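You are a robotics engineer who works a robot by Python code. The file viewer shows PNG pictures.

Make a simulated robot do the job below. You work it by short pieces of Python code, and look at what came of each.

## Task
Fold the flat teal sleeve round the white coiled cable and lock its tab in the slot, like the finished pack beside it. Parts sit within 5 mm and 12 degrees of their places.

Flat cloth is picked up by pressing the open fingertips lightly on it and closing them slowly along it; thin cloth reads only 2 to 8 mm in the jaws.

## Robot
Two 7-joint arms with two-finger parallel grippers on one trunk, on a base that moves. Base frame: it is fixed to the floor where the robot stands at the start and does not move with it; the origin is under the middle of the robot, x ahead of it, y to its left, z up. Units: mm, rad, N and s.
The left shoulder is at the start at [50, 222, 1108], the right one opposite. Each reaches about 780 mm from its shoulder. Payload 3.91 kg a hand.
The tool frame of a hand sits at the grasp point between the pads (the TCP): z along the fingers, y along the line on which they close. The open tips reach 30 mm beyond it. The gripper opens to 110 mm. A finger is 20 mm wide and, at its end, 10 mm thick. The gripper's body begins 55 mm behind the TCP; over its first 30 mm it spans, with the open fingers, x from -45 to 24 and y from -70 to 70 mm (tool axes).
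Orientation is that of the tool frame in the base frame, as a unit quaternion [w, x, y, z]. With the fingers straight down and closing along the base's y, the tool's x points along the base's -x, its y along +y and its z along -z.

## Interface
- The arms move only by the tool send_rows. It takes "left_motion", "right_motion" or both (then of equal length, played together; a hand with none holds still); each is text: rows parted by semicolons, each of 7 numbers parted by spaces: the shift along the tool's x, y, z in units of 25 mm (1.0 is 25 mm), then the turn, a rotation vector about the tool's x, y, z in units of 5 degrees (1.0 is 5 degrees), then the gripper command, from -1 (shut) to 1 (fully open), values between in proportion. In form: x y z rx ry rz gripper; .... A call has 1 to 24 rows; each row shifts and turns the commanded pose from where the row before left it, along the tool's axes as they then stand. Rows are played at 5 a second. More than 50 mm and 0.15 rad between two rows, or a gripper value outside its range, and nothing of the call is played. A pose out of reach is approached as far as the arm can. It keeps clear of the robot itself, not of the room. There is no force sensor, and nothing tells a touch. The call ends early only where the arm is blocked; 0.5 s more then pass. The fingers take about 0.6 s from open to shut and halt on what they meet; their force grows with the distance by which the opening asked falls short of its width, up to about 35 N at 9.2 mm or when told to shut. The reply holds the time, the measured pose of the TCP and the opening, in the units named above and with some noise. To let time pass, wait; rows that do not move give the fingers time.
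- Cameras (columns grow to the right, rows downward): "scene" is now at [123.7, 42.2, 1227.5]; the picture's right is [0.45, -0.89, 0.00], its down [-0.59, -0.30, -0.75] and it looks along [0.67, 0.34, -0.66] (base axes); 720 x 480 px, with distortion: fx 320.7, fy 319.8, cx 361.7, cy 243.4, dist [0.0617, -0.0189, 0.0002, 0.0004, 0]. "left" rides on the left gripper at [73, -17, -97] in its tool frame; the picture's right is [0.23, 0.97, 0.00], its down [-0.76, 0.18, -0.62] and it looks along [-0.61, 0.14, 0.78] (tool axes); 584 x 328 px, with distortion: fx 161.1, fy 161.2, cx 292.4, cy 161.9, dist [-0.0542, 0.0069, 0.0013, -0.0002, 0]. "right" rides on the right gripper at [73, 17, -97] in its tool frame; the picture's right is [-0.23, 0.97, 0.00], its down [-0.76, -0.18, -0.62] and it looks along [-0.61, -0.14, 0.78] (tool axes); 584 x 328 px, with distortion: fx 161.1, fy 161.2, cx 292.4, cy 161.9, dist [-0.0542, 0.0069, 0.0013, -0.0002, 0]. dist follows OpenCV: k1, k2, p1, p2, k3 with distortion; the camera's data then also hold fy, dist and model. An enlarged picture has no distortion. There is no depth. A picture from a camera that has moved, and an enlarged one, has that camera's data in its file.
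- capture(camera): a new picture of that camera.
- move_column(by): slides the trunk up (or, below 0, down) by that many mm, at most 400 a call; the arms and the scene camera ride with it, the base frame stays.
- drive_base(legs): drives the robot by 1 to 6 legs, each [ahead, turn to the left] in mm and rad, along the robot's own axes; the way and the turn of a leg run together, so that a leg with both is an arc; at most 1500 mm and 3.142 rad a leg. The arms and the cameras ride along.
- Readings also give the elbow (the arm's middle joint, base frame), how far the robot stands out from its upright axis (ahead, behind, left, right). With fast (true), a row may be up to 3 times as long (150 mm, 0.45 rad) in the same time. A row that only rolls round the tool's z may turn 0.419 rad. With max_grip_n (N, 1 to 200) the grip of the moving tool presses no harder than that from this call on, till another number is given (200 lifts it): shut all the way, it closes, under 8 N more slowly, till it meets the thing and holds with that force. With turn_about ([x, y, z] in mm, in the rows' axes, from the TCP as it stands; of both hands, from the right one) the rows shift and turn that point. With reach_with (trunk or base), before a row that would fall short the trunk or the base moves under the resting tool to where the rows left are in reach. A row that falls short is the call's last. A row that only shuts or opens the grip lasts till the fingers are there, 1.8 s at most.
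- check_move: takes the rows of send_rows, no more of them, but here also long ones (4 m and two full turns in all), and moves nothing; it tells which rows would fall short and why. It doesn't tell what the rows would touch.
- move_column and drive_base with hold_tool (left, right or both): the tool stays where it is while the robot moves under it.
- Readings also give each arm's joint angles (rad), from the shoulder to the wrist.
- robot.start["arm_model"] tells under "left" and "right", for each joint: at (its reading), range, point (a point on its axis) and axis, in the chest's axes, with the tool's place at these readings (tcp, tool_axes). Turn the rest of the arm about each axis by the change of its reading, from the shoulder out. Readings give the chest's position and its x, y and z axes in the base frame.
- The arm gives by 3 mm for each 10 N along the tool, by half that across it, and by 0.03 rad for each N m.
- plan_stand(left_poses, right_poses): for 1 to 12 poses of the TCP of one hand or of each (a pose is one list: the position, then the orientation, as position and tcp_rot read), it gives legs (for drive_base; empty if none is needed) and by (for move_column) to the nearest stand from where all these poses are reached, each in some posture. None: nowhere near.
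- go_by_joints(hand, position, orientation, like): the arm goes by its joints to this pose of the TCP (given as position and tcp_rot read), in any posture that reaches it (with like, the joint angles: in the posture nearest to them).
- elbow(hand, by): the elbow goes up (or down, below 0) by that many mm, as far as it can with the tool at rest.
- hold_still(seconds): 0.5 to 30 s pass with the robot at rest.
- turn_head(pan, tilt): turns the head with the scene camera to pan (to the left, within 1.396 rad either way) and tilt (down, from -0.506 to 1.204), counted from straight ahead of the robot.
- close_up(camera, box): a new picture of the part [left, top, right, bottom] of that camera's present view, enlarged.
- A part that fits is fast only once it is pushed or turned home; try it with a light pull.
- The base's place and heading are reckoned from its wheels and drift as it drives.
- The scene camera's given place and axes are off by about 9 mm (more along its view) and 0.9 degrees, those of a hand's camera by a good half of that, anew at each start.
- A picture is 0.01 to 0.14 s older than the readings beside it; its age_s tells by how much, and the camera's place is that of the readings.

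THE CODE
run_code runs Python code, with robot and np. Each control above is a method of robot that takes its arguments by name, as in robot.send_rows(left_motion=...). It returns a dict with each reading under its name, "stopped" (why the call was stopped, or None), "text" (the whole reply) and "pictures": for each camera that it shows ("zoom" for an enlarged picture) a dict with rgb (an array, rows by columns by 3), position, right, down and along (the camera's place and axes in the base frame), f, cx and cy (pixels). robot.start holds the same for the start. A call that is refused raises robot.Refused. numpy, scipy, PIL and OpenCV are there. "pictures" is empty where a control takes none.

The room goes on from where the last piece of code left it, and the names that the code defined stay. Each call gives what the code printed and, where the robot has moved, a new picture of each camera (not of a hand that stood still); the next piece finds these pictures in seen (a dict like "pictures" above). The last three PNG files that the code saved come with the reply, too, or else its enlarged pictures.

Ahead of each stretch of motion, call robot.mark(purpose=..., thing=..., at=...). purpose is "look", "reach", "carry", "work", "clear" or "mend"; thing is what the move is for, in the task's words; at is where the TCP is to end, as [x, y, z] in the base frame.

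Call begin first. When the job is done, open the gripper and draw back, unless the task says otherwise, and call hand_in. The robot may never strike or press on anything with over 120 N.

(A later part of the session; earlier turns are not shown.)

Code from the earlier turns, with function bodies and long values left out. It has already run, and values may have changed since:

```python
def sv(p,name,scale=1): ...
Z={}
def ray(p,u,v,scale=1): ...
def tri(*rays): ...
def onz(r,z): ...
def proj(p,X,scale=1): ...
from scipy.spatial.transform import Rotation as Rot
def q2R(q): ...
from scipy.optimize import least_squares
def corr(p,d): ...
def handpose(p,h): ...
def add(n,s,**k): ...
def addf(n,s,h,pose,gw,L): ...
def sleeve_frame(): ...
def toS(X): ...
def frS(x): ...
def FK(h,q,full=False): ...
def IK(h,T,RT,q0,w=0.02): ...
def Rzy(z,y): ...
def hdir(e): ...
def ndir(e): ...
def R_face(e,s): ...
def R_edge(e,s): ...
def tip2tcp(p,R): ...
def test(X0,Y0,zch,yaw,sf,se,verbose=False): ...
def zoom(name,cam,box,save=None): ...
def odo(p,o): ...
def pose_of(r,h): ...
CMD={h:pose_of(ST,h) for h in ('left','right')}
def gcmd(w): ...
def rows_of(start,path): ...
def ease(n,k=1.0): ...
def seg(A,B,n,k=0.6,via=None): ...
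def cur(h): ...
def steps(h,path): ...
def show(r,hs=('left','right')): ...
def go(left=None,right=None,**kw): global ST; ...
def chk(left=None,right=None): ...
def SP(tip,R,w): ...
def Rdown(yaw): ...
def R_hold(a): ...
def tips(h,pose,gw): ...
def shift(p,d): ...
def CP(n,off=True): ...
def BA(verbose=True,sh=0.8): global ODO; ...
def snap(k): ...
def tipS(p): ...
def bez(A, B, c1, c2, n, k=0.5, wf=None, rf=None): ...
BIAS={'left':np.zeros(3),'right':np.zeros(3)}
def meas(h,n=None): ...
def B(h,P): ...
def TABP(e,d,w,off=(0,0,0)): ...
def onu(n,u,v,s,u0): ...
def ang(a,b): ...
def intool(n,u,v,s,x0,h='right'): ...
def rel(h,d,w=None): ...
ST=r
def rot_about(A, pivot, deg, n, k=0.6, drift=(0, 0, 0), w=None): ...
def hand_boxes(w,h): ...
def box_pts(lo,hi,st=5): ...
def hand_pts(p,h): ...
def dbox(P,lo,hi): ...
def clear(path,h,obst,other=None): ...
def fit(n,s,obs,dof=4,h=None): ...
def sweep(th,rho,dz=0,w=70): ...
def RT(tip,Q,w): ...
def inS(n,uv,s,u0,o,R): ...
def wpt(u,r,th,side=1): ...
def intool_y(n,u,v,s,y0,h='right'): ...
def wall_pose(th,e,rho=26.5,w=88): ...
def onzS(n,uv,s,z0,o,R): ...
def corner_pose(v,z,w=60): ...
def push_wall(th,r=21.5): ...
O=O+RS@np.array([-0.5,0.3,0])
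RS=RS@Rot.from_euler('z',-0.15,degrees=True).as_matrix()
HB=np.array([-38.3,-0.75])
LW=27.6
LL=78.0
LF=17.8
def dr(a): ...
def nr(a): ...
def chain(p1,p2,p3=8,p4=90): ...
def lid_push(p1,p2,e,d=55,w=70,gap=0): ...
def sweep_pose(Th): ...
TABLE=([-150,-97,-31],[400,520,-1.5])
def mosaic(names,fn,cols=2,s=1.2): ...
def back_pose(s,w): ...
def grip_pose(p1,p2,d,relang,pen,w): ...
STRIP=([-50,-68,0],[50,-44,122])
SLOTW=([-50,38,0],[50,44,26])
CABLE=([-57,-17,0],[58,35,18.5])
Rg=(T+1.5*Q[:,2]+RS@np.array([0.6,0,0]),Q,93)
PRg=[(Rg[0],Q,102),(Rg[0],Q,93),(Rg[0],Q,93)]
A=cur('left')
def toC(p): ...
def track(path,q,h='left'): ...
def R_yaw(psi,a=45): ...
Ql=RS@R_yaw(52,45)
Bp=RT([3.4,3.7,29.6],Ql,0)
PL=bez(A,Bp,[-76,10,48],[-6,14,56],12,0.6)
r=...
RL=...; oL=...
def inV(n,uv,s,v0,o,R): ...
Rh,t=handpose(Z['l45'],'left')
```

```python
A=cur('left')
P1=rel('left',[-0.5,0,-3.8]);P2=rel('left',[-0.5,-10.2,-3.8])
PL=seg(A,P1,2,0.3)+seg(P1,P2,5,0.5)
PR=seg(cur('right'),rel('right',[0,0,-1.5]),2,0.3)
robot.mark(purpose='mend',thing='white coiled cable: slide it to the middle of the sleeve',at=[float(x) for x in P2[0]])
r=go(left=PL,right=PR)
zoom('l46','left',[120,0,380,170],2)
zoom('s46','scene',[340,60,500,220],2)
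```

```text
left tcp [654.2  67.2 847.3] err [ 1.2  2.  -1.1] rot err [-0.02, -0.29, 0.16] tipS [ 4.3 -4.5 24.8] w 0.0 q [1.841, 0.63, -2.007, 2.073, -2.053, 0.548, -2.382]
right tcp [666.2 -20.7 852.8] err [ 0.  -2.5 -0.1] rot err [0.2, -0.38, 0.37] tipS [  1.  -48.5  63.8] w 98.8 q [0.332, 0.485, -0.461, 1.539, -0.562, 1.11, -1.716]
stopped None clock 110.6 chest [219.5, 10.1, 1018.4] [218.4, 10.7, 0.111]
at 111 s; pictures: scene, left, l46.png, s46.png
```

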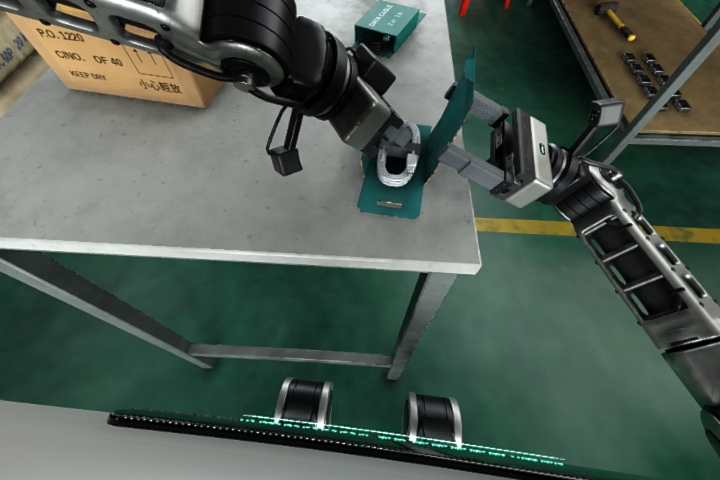

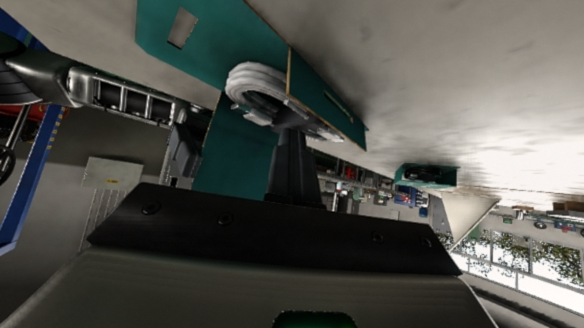

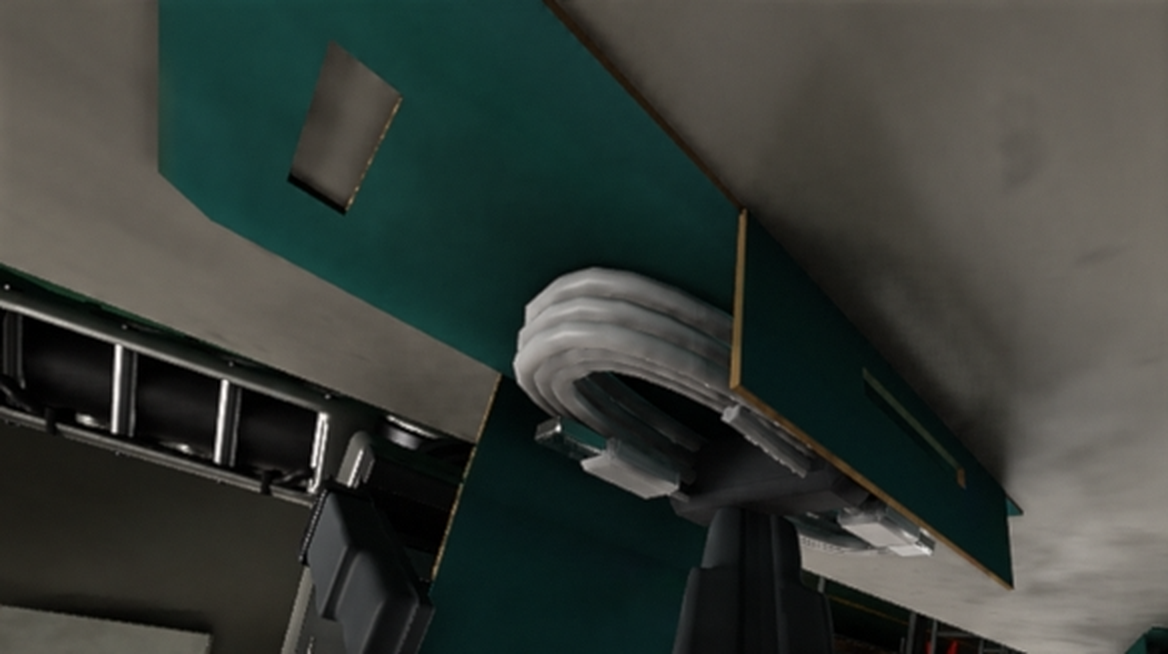

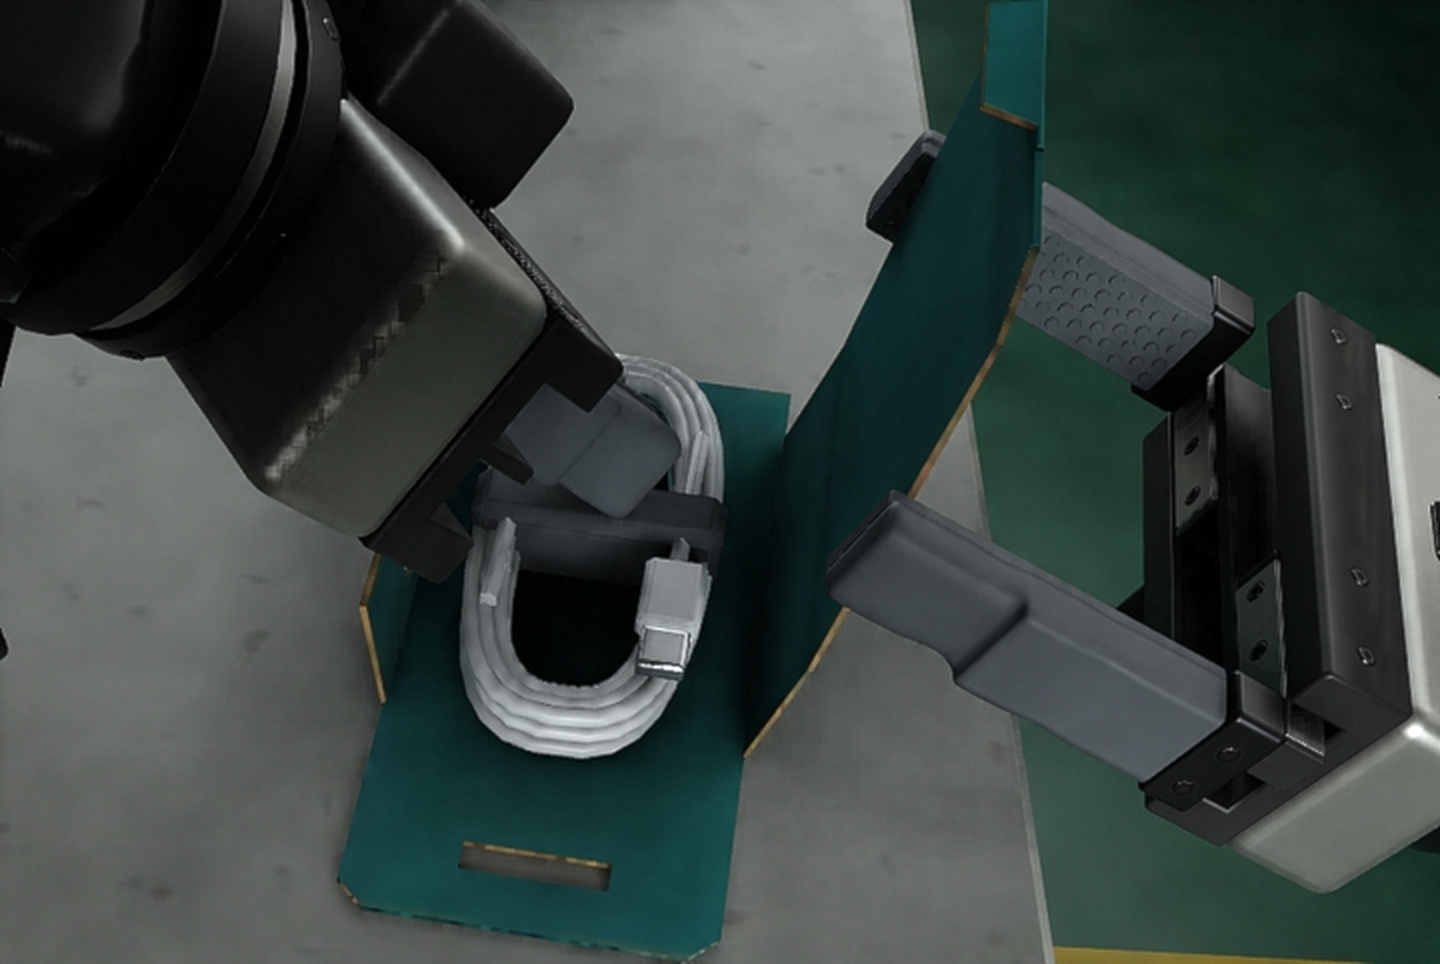

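```python
oS,RSs=fit('s46',2,[('Bfr',(789,394)),('Sn',(743,757)),('E4',(721,939)),('E3',(686,958)),('E2',(360,904)),('E1',(338,880)),('Wnr',(385,701)),('Hfr',(612,865)),('Hfl',(462,842))],dof=4)
for nm,uv,z in [('strap far l',(492,470),19.2),('strap near l',(486,500),19.2),('strap far r',(716,497),19.2),('strap near r',(711,528),19.2),('near end',(565,757),2),('far end',(630,353),12)]:
    print(nm,onzS('s46',uv,2,z,oS,RSs))
oL,RL=fit('l46',2,[('E4',(213,219)),('E3',(160,172)),('Hnl',(333,41)),('Hfl',(402,97)),('Hfr',(346,214)),('Hnr',(287,180)),('Sn',(498,374)),('Wnr',(742,212)),('Bfl',(1021,514))],dof=4)
print('strap',inS('l46',(673,513),2,-5.2,oL,RL),inS('l46',(862,507),2,-5.2,oL,RL),inS('l46',(843,490),2,-5.2,oL,RL))
for nm,uv,u0 in [('flap end n',(1035,249),-49.7),('flaph n',(1003,340),-49.7),('lid',(916,495),-49.7),('lid',(846,608),-49.7),('lidh n',(811,672),-49.7),('root',(745,756),-49.7),('tab root',(1038,128),-18.7),('tab tip',(981,108),-15)]:
    print(nm,inS('s46',uv,2,u0,oS,RSs))
zoom('r46','right',[170,40,420,230],2)
print(meas('right'),tipS(cur('right')))
```

```text
s46 sleeve offset [-0.1  0.6 -0.8] [0.5] rms 1.5
strap far l [ 3.3 24.5 19.2]
strap near l [-6.3 24.2 19.2]
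strap far r [  4.5 -23.8  19.2]
strap near r [ -5.3 -23.7  19.2]
near end [-59.3  -1.9   2. ]
far end [57.9  0.6 12. ]
l46 sleeve offset [ 0.2  0.2 -0.4] [0.34] rms 1.4
   tip in sleeve [ 4.  -4.2 26.6] cmd [ 2.9 -6.5 25.8] axes [[-0.431, 0.558, -0.709], [0.789, 0.615, 0.004], [0.438, -0.558, -0.705]]
strap [ -5.2 -25.2  18.6] [-5.2 33.4 23.9] [-5.2 28.3 19.7]
flap end n [-49.7 -62.7 119.9]
flaph n [-49.7 -62.4 103.6]
lid [-49.7 -56.3  71.1]
lid [-49.7 -50.   43.3]
lidh n [-49.7 -46.8  25.9]
root [-49.7 -38.3  -0. ]
tab root [-18.7 -62.4 120.8]
tab tip [-15.  -53.2 120.8]
(array([  1. , -48.5,  63.8]), array([  1.2, -48. ,  62.5])) [  1.3 -46.   63.7]
at 111 s; pictures: r46.png
```

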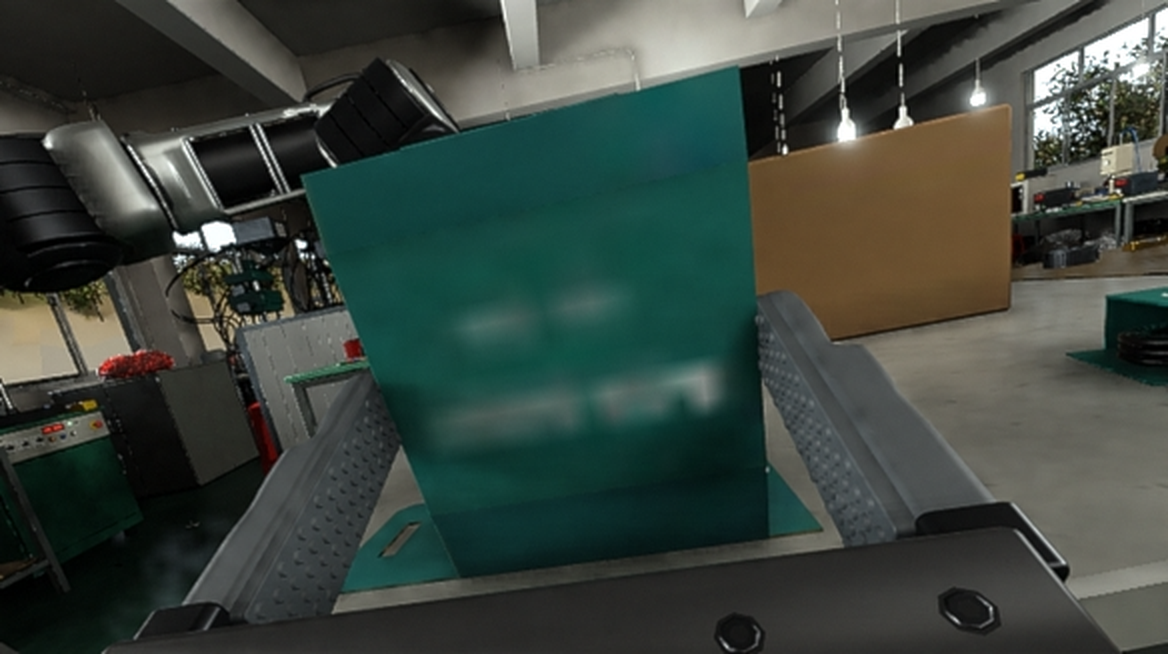

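```python
# update sleeve frame (mean of scene and left views)
O=O+RS@np.array([0.05,0.4,0]);RS=RS@Rot.from_euler('z',0.42,degrees=True).as_matrix()
def lidfit(n,s,obs,h='right'):
    # lid hinge (v,z), Th, p3, u offset in the sleeve frame from the hand camera
    p0=CP(n,False);uv=np.array([b for _,b in obs],float)
    def pts(x):
        a=x[:2];b=a+LL*dr(x[2]);c=b+LF*dr(x[2]+x[3]);o1=-0.75*nr(x[2]);D={'a':a+o1,'b':b+o1,'c':c-0.75*nr(x[2]+x[3])}
        return np.array([[x[4]+(49.7 if k[1]=='f' else -49.7),*D[k[0]]] for k,_ in obs])
    f=lambda x:(proj(p0,pts(x)@RS.T+O,s)-uv).ravel()
    sol=least_squares(f,np.array([-47,25,78,8,0.]));print('lid',sol.x,'rms',np.sqrt(np.mean(sol.fun**2)).round(1));return sol.x
x=lidfit('r46',2,[('bn',(327,258)),('bf',(749,167)),('an',(432,516)),('af',(766,470)),('cn',(303,175)),('cf',(738,67))])
Rh,t=handpose(Z['r46'],'right');print('hand',toS(t+30*Rh[:,2]),np.round(RS.T@Rh,3).T.tolist(),np.degrees(np.arctan2(-(RS.T@Rh)[2,2],(RS.T@Rh)[1,2])))
t2,R2=pose_of(ST,'right');print('arm',toS(t2+30*R2[:,2]),np.round(RS.T@R2,3).T.tolist(),np.degrees(np.arctan2(-(RS.T@R2)[2,2],(RS.T@R2)[1,2])))
print(dr(78),nr(78))
```

```text
lid [-46.7  24.6  78.2   8.8   1. ] rms 2.0
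hand [  0.8 -48.4  62.5] [[-0.009, -0.408, 0.913], [1.0, -0.004, 0.008], [0.0, 0.913, 0.408]] -24.089285587950584
arm [  0.6 -48.9  63.8] [[-0.006, -0.41, 0.912], [1.0, -0.001, 0.007], [-0.002, 0.912, 0.41]] -24.188015097264632
[-0.2  1. ] [1.  0.2]
at 111 s; pictures: none, as the robot has not moved
```

```python
GRIP=dict(d=37.2,pen=5.9,rel=-102.5)
def hold_lid(p1,p2,dz=0,w=88,dv=0):
    Th=p1+p2;c=HB+LW*dr(p1)+GRIP['d']*dr(Th)+GRIP['pen']*nr(Th)+np.array([dv,dz])
    return RT(np.array([GRIP.get('u',0.8),*c])-BIAS['right'],RS@R_edge(Th+GRIP['rel'],1),w)
BIAS['right']=np.zeros(3);h0=hold_lid(71.8,6.6)
BIAS['right']=tipS(h0)-tipS(cur('right'));print(BIAS['right'],np.degrees(Rot.from_matrix(h0[1].T@cur('right')[1]).as_rotvec()))
N=20;PR=[];ST_=[]
for s in np.r_[0,0.005,0.015,0.015+0.985*ease(N-3,0.55)]:
    s=min(s,1);p1=71.8+(95-71.8)*(1-(1-s)**2.2);Th=78.4+(170-78.4)*s
    dz=-2.3*np.clip((p1-70)/16,0,1);PR.append(hold_lid(p1,Th-p1,dz));ST_.append((p1,Th-p1))
print(np.round(ST_).tolist(),steps('right',PR))
A=cur('left');Ql=RS@R_yaw(52,45);W=RT([2,80,42],Ql,0)
PL=bez(A,W,[3,-6,52],[2,45,58],10,0.5);print(steps('left',PL))
def strip_clear(PL,states,h='left'):
    out=[]
    for i,(p1,p2) in enumerate(states):
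        P=(hand_pts(PL[min(i,len(PL)-1)],h)-O)@RS;P=P[np.abs(P[:,0])<55]
        c=[HB]+list(chain(p1,p2));S=np.vstack([np.linspace(c[k],c[k+1],20) for k in range(4)])
        out.append(int(np.min(np.linalg.norm(P[:,None,1:]-S[None],axis=2))))
    print('   strip',out)
strip_clear(PL,ST_)
CABLE=([-58,-25,0],[58,25,19.2])
clear(PL+[PL[-1]]*(N-10),'left',dict(slot=SLOTW,cable=CABLE,table=TABLE),other=PR)
clear(PR,'right',dict(table=TABLE,coil=([-59,-22,0],[59,22,13])),other=PL)
print(robot.check_move(left_motion=rows_of(CMD['left'],PL+[PL[-1]]*(N-10)),right_motion=rows_of(CMD['right'],PR))['text'])
```

```text
[-0.1 -2.2 -0.6] [-0.4 -0.1 -0.2]
[[72.0, 7.0], [72.0, 7.0], [73.0, 7.0], [74.0, 9.0], [76.0, 10.0], [78.0, 13.0], [80.0, 15.0], [83.0, 19.0], [85.0, 23.0], [87.0, 27.0], [89.0, 32.0], [91.0, 37.0], [92.0, 43.0], [93.0, 49.0], [94.0, 54.0], [94.0, 59.0], [95.0, 64.0], [95.0, 69.0], [95.0, 72.0], [95.0, 75.0]] (np.float64(5.6), 0.122)
(np.float64(13.9), 0.001)
   strip [30, 34, 40, 48, 58, 64, 68, 70, 69, 66, 60, 55, 44, 35, 25, 17, 12, 11, 10, 12]
   slot [21, 24, 24, 20, 17, 18, 18, 24, 30, 33, 33, 33, 33, 33, 33, 33, 33, 33, 33, 33]
   cable [4, 10, 16, 20, 23, 27, 35, 43, 49, 53, 53, 53, 53, 53, 53, 53, 53, 53, 53, 53]
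   table [25, 31, 36, 41, 44, 45, 44, 42, 39, 36, 36, 36, 36, 36, 36, 36, 36, 36, 36, 36]
   hand [44, 47, 52, 57, 64, 73, 81, 89, 93, 94, 89, 84, 79, 76, 73, 72, 71, 71, 63, 56]
   table [9, 9, 9, 10, 11, 13, 16, 21, 27, 34, 42, 43, 40, 37, 34, 31, 29, 27, 25, 23]
   coil [46, 46, 46, 45, 43, 42, 40, 38, 36, 34, 31, 29, 26, 23, 20, 17, 14, 12, 10, 9]
   hand [44, 47, 52, 57, 64, 73, 81, 89, 93, 94, 89, 84, 79, 76, 73, 72, 71, 71, 63, 56]
every row is in reach
at 111 s; pictures: scene
```

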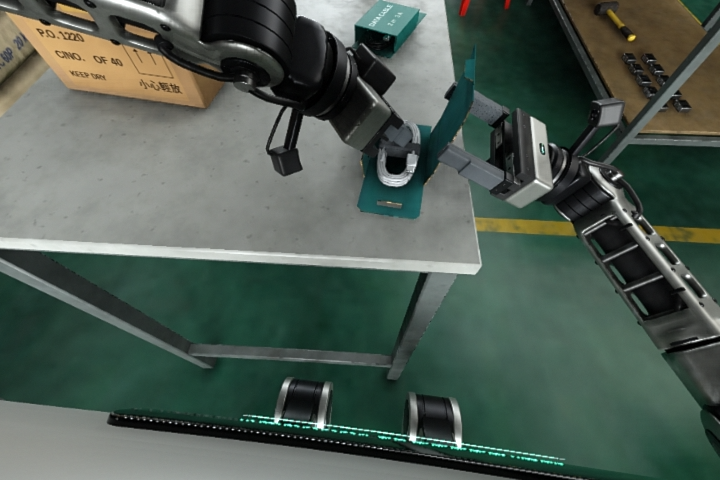

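```python
robot.mark(purpose='work',thing='teal sleeve: fold the lid over the cable',at=[float(x) for x in PR[-1][0]])
r=go(left=PL,right=PR)
print(meas('right'),tipS(cur('right'))+BIAS['right'],meas('left'))
zoom('l47','left',[90,10,330,170],2)
zoom('s47','scene',[330,70,480,220],2)
zoom('r47','right',[190,40,400,190],2)
```

```text
left tcp [651.1 154.  862.8] err [ 1.3  2.1 -1.8] rot err [0.1, -0.13, 0.27] tipS [ 3.5 82.1 40.2] w 0.0 q [1.979, 0.899, -2.128, 2.121, -1.702, 0.476, -2.834]
right tcp [663.4  47.  854.8] err [-1.2 -1.1  0. ] rot err [-0.15, -0.14, -0.01] tipS [-0.2  2.9 25.7] w 98.4 q [1.407, 0.487, -1.321, 1.721, -1.585, 1.384, -0.281]
stopped None clock 115.0 chest [219.9, 12.4, 1017.1] [218.4, 10.7, 0.111]
(array([-0.2,  2.9, 25.7]), array([-0.4,  1.3, 24.8])) [ 0.8  1.8 25.1] (array([ 3.5, 82.1, 40.2]), array([ 3. , 81.7, 40.7]))
at 115 s; pictures: scene, right, left, l47.png, s47.png, r47.png
```

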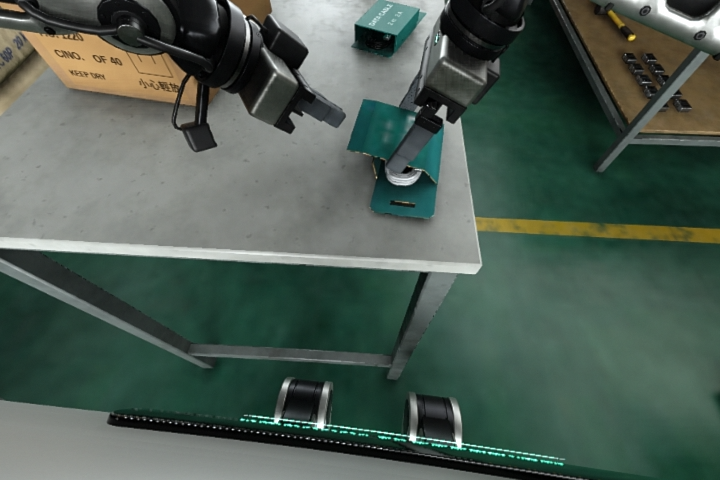

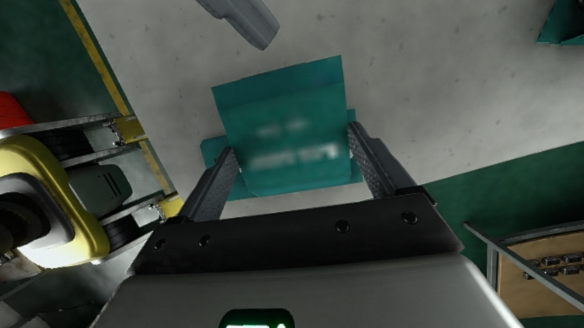

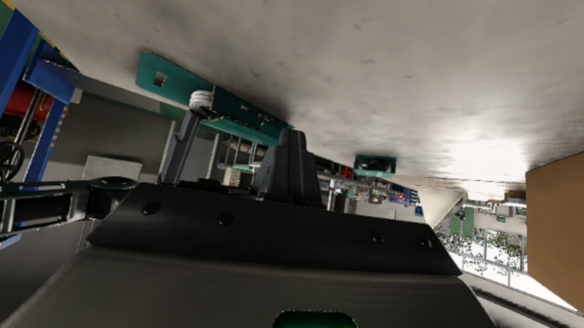

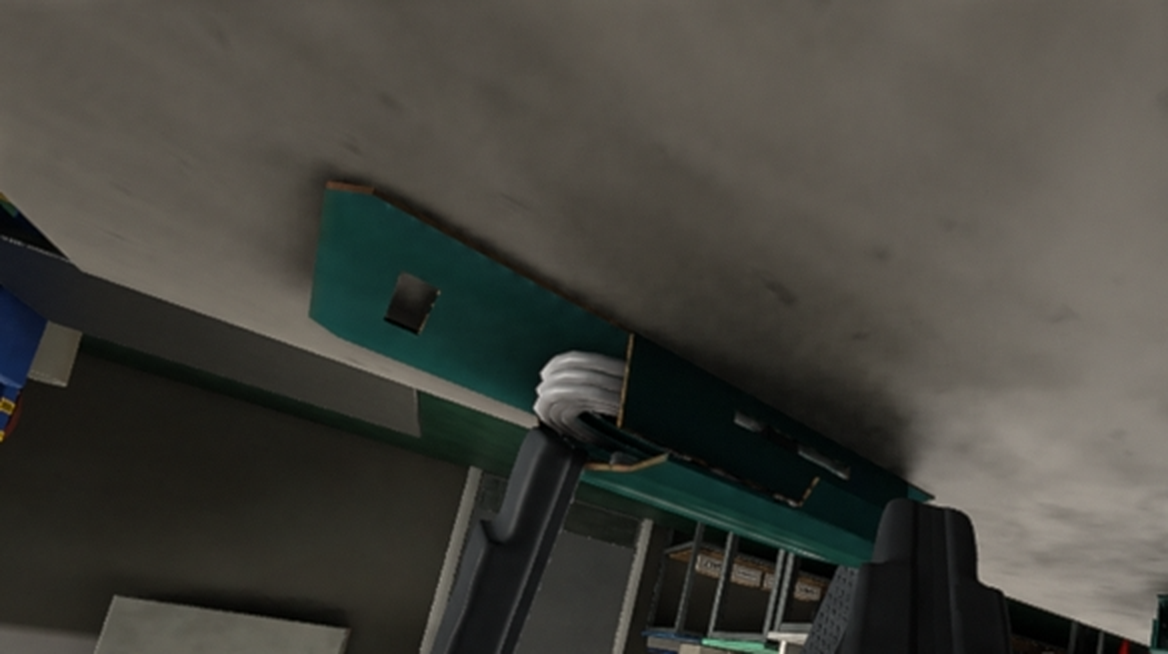

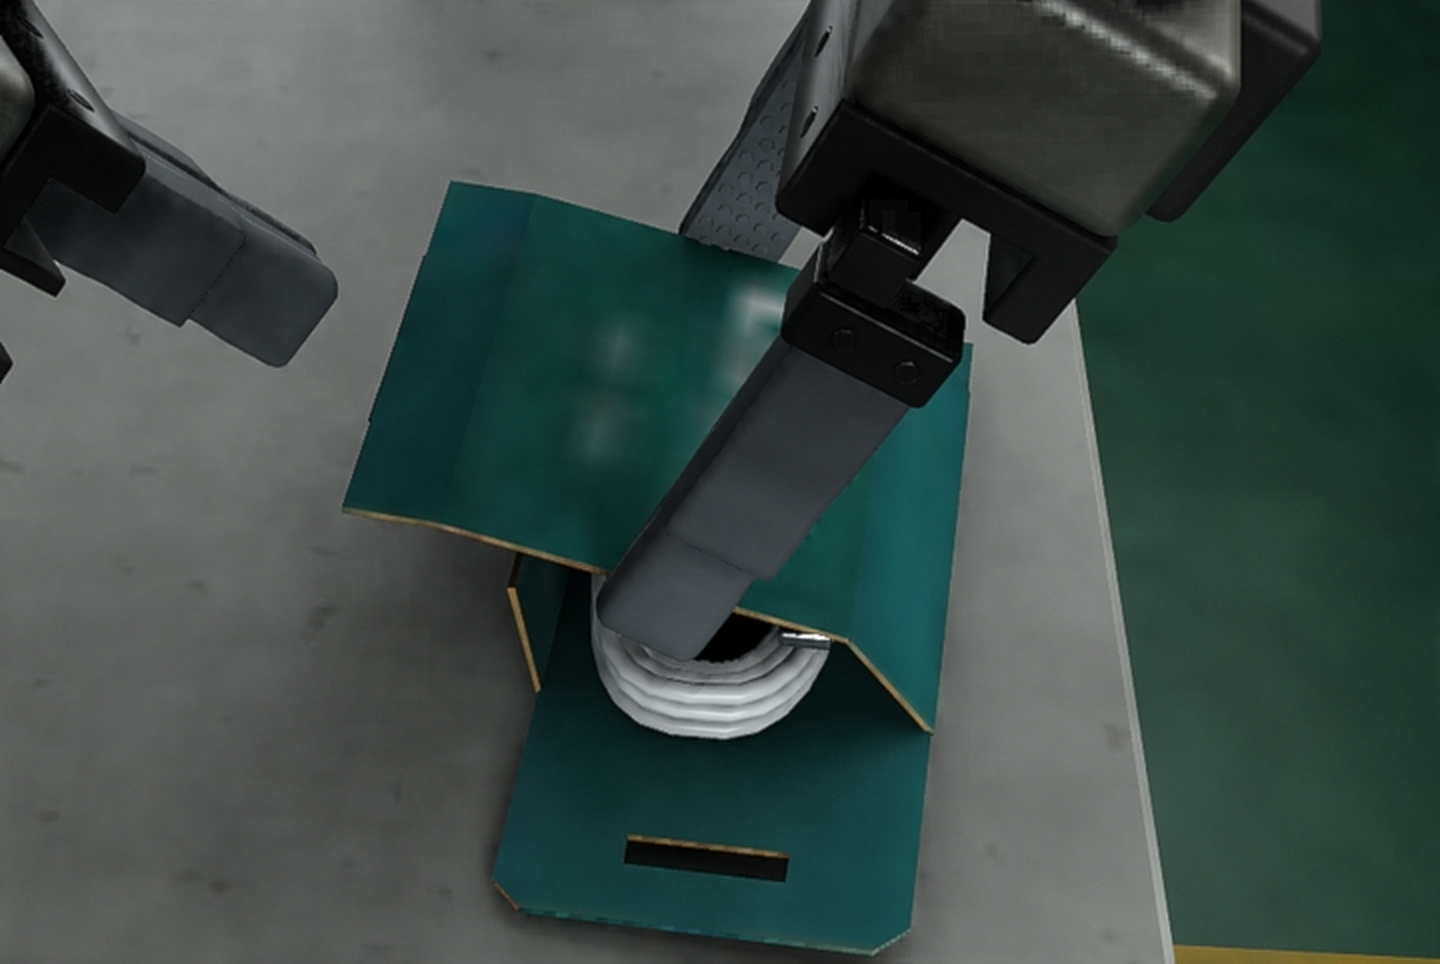

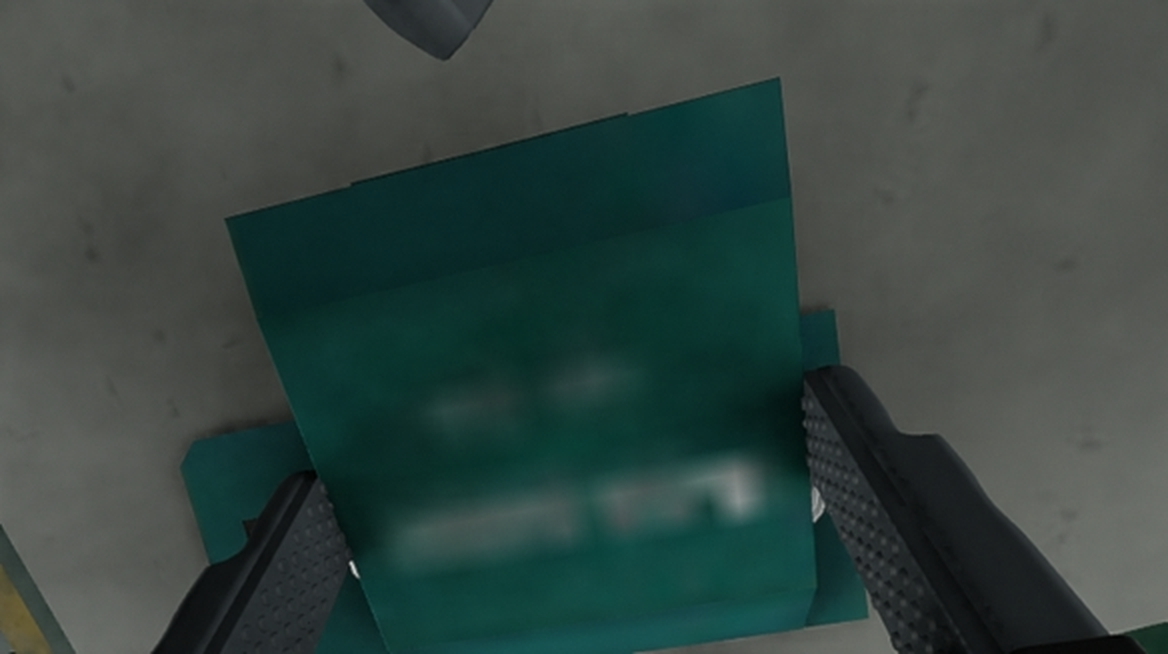

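```python
oS,RSs=fit('s47',2,[('Bfr',(972,343)),('Sn',(933,735)),('E4',(911,930)),('E3',(874,949)),('E2',(519,904)),('E1',(493,878)),('Wnr',(539,690)),('Hfr',(789,853)),('Hfl',(627,835))],dof=6)
oS,RSs=fit('s47',2,[('Bfr',(972,343)),('Sn',(933,735)),('E4',(911,930)),('E3',(874,949)),('E2',(519,904)),('E1',(493,878)),('Wnr',(539,690)),('Hfr',(789,853)),('Hfl',(627,835))],dof=4)
for nm,uv,u0 in [('flap end n',(343,511),-49.7),('flaph n',(432,524),-49.7),('lid',(605,572),-49.7),('lid',(736,609),-49.7),('lidh n',(848,640),-49.7),('root',(931,733),-49.7),('slot top',(511,588),-49.7),('slot root',(538,690),-49.7),('flap end f',(451,181),49.7),('flaph f',(534,193),49.7)]:
    print(nm,inS('s47',uv,2,u0,oS,RSs))
for nm,uv,z in [('near end',(710,738),2),('plug',(780,640),16),('plug',(830,645),16),('left',(593,640),8)]:
    print(nm,onzS('s47',uv,2,z,oS,RSs))
for nm,uv,z in [('plug before',(637,668),16),('plug before',(685,674),16)]:
    print(nm,onzS('s46',uv,2,z,O+RS@[0,0,-0.8],RS))
x=lidfit('r47',2,[('bn',(258,320)),('bf',(791,196)),('af',(816,587)),('cn',(225,218)),('cf',(779,77))])
oR,RR=fit('r47',2,[('Bfl',(834,310)),('Bfr',(868,617)),('E1',(193,441)),('E2',(181,466))])
oL,RL=fit('l47',2,[('E4',(340,338)),('E3',(309,316)),('E2',(327,189)),('E1',(373,194)),('Hnl',(402,272)),('Hfl',(441,291)),('Hfr',(419,335)),('Hnr',(384,319)),('Wnr',(629,336)),('Bfl',(932,498))],dof=6)
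```

```text
s47 sleeve offset [  0.8 -16.2   1.9] [-3.67, -0.08, -0.35] rms 1.4
s47 sleeve offset [ -1.4 -15.4   4.7] [0.4] rms 4.7
flap end n [-49.7  75.1  35.7]
flaph n [-49.7  58.7  35.6]
lid [-49.7  26.7  29.9]
lid [-49.7   2.3  25.4]
lidh n [-49.7 -18.7  21.7]
root [-49.7 -38.    1. ]
slot top [-49.7  43.8  22.8]
slot root [-49.7  37.6  -2.8]
flap end f [49.7 74.1 36. ]
flaph f [49.7 56.7 35.6]
near end [-60.    3.1   2. ]
plug [-46.3  -6.7  16. ]
plug [-45.8 -16.   16. ]
left [-45.1  28.2   8. ]
plug before [-45.6 -13.2  16. ]
plug before [-45.3 -22.9  16. ]
lid [-36.   24.  170.3   8.3  -0.1] rms 1.5
r47 sleeve offset [ -0.2 -17.6   0.7] [-0.45] rms 2.4
   tip in sleeve [-0.4 18.8 24. ] cmd [ 0.9  4.  25.7] axes [[-0.009, 0.924, 0.381], [1.0, 0.008, 0.004], [0.0, 0.381, -0.924]]
l47 sleeve offset [ -0.  -17.5   2.1] [-3.81, 0.15, -0.36] rms 1.2
   tip in sleeve [ 2.3 96.4 45.1] cmd [ 2. 80. 42.] axes [[-0.436, 0.599, -0.671], [0.782, 0.622, 0.046], [0.445, -0.505, -0.74]]
at 115 s; pictures: none, as the robot has not moved
```

```python
oS,RSs=fit('s47',2,[('Bfr',(972,343)),('Sn',(933,735)),('E4',(911,930)),('E3',(874,949)),('E2',(519,904)),('E1',(493,878)),('Wnr',(539,690)),('Hfr',(789,853)),('Hfl',(627,835))],dof=6)
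for nm,uv,z in [('near end',(710,738),2),('plug',(780,640),16),('plug',(830,645),16),('left',(593,640),8)]:
    print(nm,onzS('s47',uv,2,z,oS,RSs))
P={}
for nm,uv,u0 in [('c',(343,511),-49.7),('b',(432,524),-49.7),('a',(848,640),-49.7),('root',(931,733),-49.7),('slot top',(511,588),-49.7),('slot root',(538,690),-49.7)]:
    P[nm]=inS('s47',uv,2,u0,oS,RSs);print(nm,P[nm],toS(oS+RSs@P[nm]))
print('p1',np.degrees(np.arctan2(*( (P['a']-P['root'])[[2,1]]*[1,-1]))),'Th',np.degrees(np.arctan2(*((P['b']-P['a'])[[2,1]]*[1,-1]))))
O_old,RS_old=O.copy(),RS.copy()
O=O+RS@np.array([0.3,-16.9,0]);RS=RS@Rot.from_euler('z',-0.38,degrees=True).as_matrix()
print(O,meas('right'),tipS(cur('right')),meas('left'))
Ql=cur('left')[1]
A=cur('left');Hd=RT([-79,19.5,7.07+1-3.8],Ql,0);Hu=RT([-79,19.5,16],Ql,0)
PL=bez(A,Hu,[-45,104,44],[-80,40,40],9,0.45)+seg(Hu,Hd,3,0.3)
print(steps('left',PL))
clear(PL,'left',dict(table=TABLE,lid=([-50,-20,24],[50,77,40]),slot=SLOTW,coil=([-60,-25,0],[58,30,13])))
print(robot.check_move(left_motion=rows_of(CMD['left'],PL))['text'])
```

```text
s47 sleeve offset [  0.8 -16.2   1.9] [-3.67, -0.08, -0.35] rms 1.4
near end [-59.5   3.1   2. ]
plug [-46.   -7.6  16. ]
plug [-46.  -16.9  16. ]
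left [-43.1  28.4   8. ]
c [-49.7  73.7  40.4] [-48.5  60.2  37.4]
b [-49.7  57.1  39.4] [-48.6  43.5  37.5]
a [-49.7 -20.   21.4] [-49.  -34.6  24.5]
root [-49.7 -38.1  -0.4] [-49.1 -54.    3.8]
slot top [-49.7  42.8  25.7] [-48.6  28.5  24.8]
slot root [-49.7  38.2  -0.4] [-48.6  22.2  -1. ]
p1 129.58867846075032 Th 166.86809779817958
[664.2  38.7 801.3] (array([-0.6, 19.8, 25.7]), array([-0.9, 18.2, 24.8])) [ 0.5 20.9 25.7] (array([ 2.6, 99.1, 40.2]), array([ 2. , 98.6, 40.7]))
(np.float64(19.2), 0.0)
   table [37, 37, 36, 35, 31, 27, 21, 15, 10, 7, 2, -1]
   lid [13, 11, 5, 1, 2, 9, 14, 16, 17, 17, 19, 21]
   slot [48, 46, 39, 29, 23, 16, 17, 21, 24, 24, 24, 24]
   coil [66, 64, 58, 48, 36, 28, 19, 14, 11, 9, 7, 7]
   hand [61, 60, 50, 38, 27, 19, 12, 13, 13, 14, 17, 19]
every row is in reach
at 115 s; pictures: scene
```

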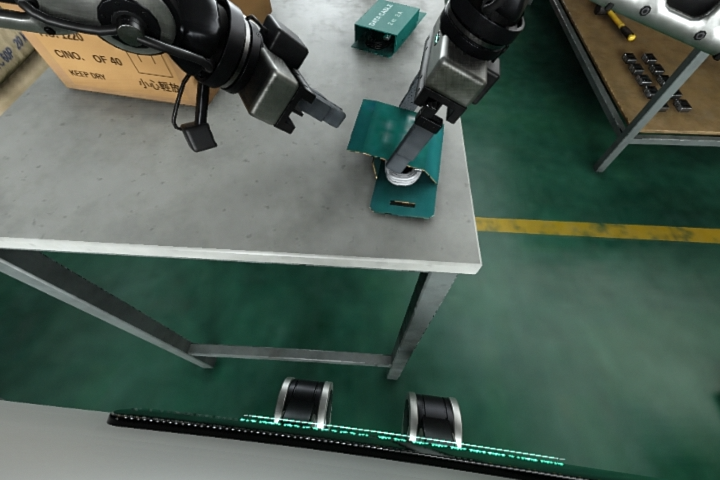

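```python
PL=bez(A,Hu,[-62,108,44],[-90,52,34],10,0.45)+seg(Hu,Hd,3,0.3)
print(steps('left',PL))
clear(PL,'left',dict(table=TABLE,lid=([-50,-20,24],[50,77,40]),slot=SLOTW,coil=([-60,-25,0],[58,30,13])))
def hold_at(a,Th,w=88):
    c=np.array(a,float)+GRIP['d']*dr(Th)+GRIP['pen']*nr(Th)
    return RT(np.array([GRIP['u'],*c])-BIAS['right'],RS@Rfix@R_edge(Th+GRIP['rel'],1),w)
GRIP['u']=-0.6;Rfix=Rot.from_euler('z',0.38,degrees=True).as_matrix()
BIAS['right']=np.zeros(3);h0=hold_at([-18.4,24.3],170);BIAS['right']=tipS(h0)-tipS(cur('right'))
print(BIAS['right'],np.degrees(Rot.from_matrix(h0[1].T@cur('right')[1]).as_rotvec()))
PR=[];ST_=[]
for s in ease(14,0.6):
    s=min(s,1);p1=128.7+(26-128.7)*s;rad=np.interp(p1,[108,128.7],[27.2,32.0]);rad=np.interp(p1,[26,60],[27.6,27.2]) if p1<60 else rad
    a=HB+rad*dr(p1);Th=170-6*s**2;PR.append(hold_at(a,Th));ST_.append((p1,Th-p1))
PR.append(PR[-1]);ST_.append(ST_[-1])
for s in ease(8,0.6):
    s=min(s,1);p1=26+(68-26)*s;Th=164+(136-164)*s;PR.append(hold_at(HB+27.4*dr(p1),Th));ST_.append((p1,Th-p1))
print(steps('right',PR),[np.round(chain(*x)[3]).tolist() for x in ST_[:14]])
clear(PR,'right',dict(table=TABLE,coil=([-60,-17,0],[59,28,13])),other=[Hd])
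print(robot.check_move(right_motion=rows_of(CMD['right'],PR))['text'])
robot.mark(purpose='mend',thing='teal sleeve: hold its header down',at=[float(x) for x in Hd[0]])
r=go(left=PL)
zoom('s48','scene',[330,70,480,220],2)
zoom('l48','left',[170,40,400,200],2)
```

```text
(np.float64(16.6), 0.0)
   table [37, 37, 36, 34, 31, 27, 23, 18, 14, 10, 7, 2, -1]
   lid [13, 13, 9, 7, 6, 13, 18, 19, 18, 17, 17, 19, 21]
   slot [48, 48, 44, 37, 32, 26, 20, 20, 22, 24, 24, 24, 24]
   coil [67, 67, 63, 55, 46, 38, 29, 20, 14, 11, 9, 7, 7]
   hand [62, 61, 55, 48, 40, 33, 24, 17, 15, 13, 14, 17, 19]
[-1.1 -1.6 -0.8] [-0.  0. -0.]
(np.float64(4.9), 0.081) [[72.0, 27.0], [70.0, 28.0], [67.0, 30.0], [64.0, 32.0], [60.0, 33.0], [55.0, 34.0], [50.0, 34.0], [46.0, 33.0], [42.0, 33.0], [38.0, 31.0], [35.0, 30.0], [33.0, 28.0], [32.0, 27.0], [31.0, 26.0]]
   table [24, 24, 25, 25, 26, 26, 26, 25, 23, 21, 19, 17, 15, 13, 13, 16, 19, 24, 28, 33, 36, 39, 40]
   coil [9, 10, 10, 10, 11, 12, 11, 10, 10, 10, 9, 8, 7, 7, 7, 8, 12, 15, 17, 20, 23, 25, 26]
   hand [20, 21, 22, 23, 25, 27, 30, 32, 33, 35, 36, 37, 37, 38, 38, 38, 40, 42, 45, 48, 49, 49, 50]
every row is in reach
left tcp [571.9  73.5 830.2] err [0.6 0.6 3.4] rot err [-0.17, -0.57, 0.12] tipS [-78.2  20.1   7.8] w 0.0 q [1.738, 0.749, -1.974, 2.384, -2.393, 0.728, -2.11]
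right tcp [665.1  45.8 853.8] err [ 0.5 -2.3 -1. ] rot err [0.02, -0.49, 0.08] tipS [ 1.2 18.6 24.7] w 98.4 q [1.407, 0.489, -1.319, 1.724, -1.587, 1.384, -0.283]
stopped None clock 118.1 chest [220.1, 11.5, 1017.1] [218.4, 10.7, 0.111]
at 118 s; pictures: scene, left, s48.png, l48.png
```

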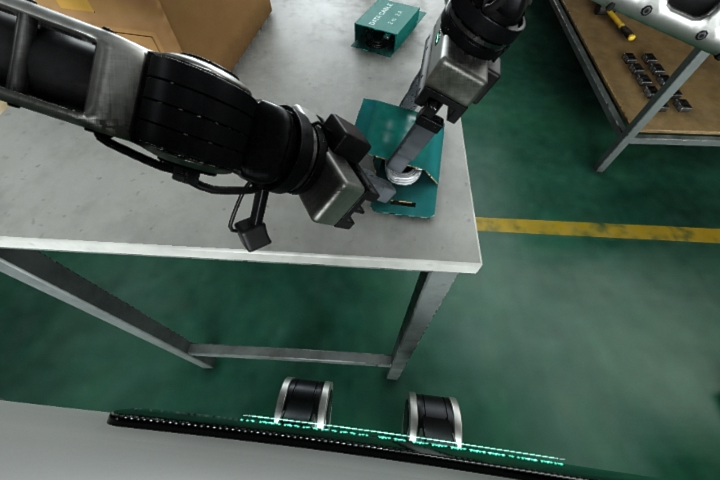

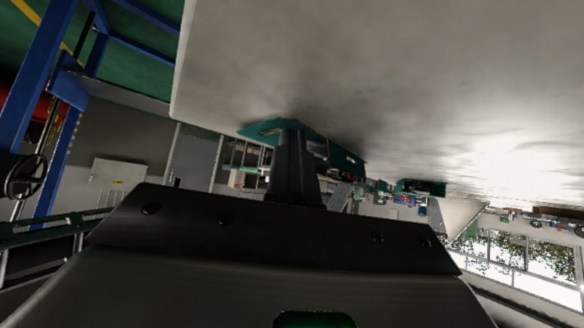

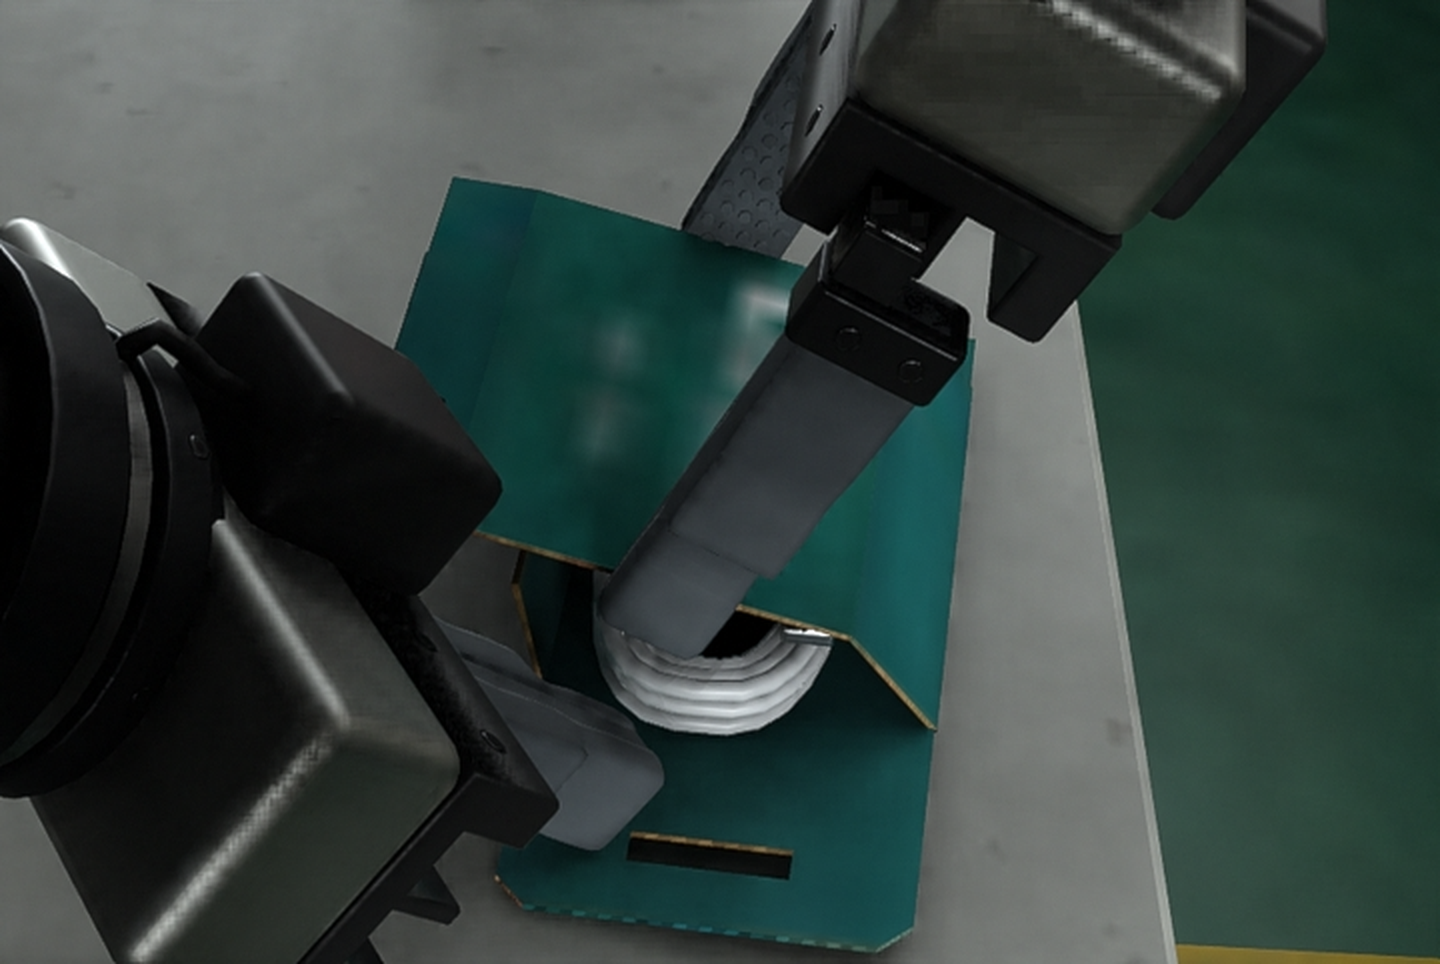

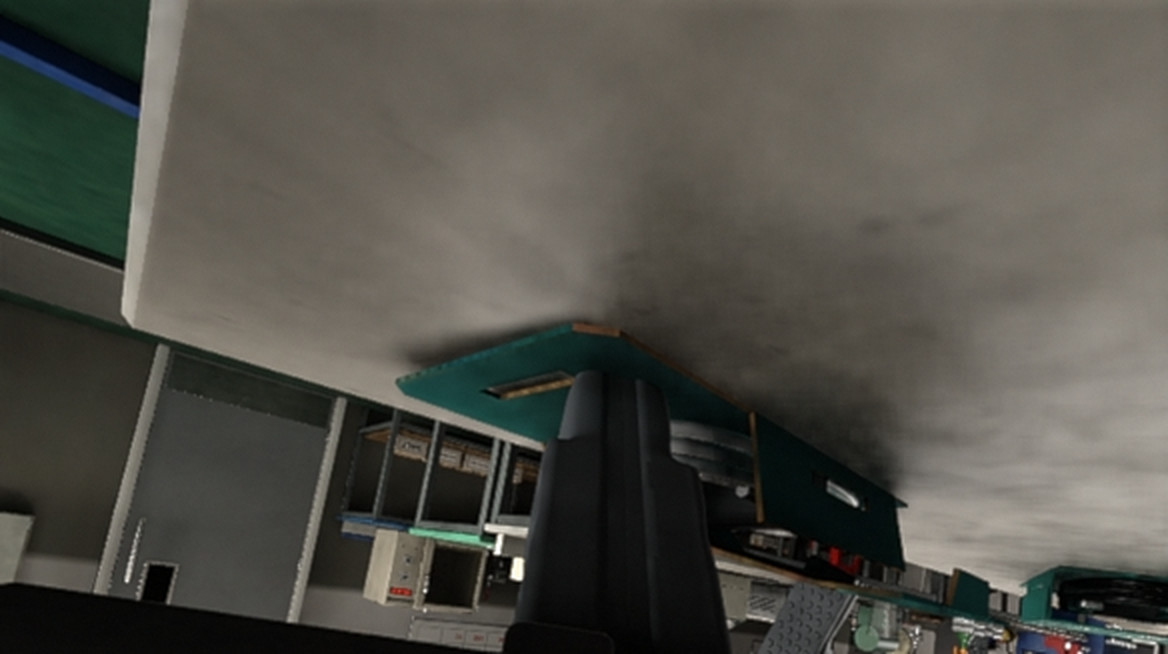

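```python
robot.mark(purpose='work',thing='teal sleeve: set the lid crease',at=[float(x) for x in PR[-1][0]])
r=go(right=PR,left=seg(cur('left'),rel('left',[0,0,-1.2]),4,0.3))
print(meas('right'),tipS(cur('right'))+BIAS['right'])
zoom('s49','scene',[330,50,500,220],2)
zoom('r49','right',[170,40,420,230],2)
zoom('l49','left',[230,90,400,200],2)
```

```text
left tcp [571.8  73.1 828.8] err [0.5 0.2 3.2] rot err [-0.2, -0.32, -0.19] tipS [-78.4  19.6   6.4] w 0.0 q [1.738, 0.749, -1.976, 2.381, -2.389, 0.724, -2.114]
right tcp [665.6  -3.4 864. ] err [-0.1 -1.  -0.9] rot err [-0.03, -0.48, -0.15] tipS [  0.6 -17.1  46.1] w 98.4 q [1.058, 0.853, -1.072, 1.871, -1.269, 0.942, -0.728]
stopped None clock 122.9 chest [220.0, 11.5, 1017.3] [218.4, 10.7, 0.111]
(array([  0.6, -17.1,  46.1]), array([  0.2, -16.1,  47.2])) [ -0.6 -17.7  46.3]
at 123 s; pictures: scene, right, s49.png, r49.png, l49.png
```

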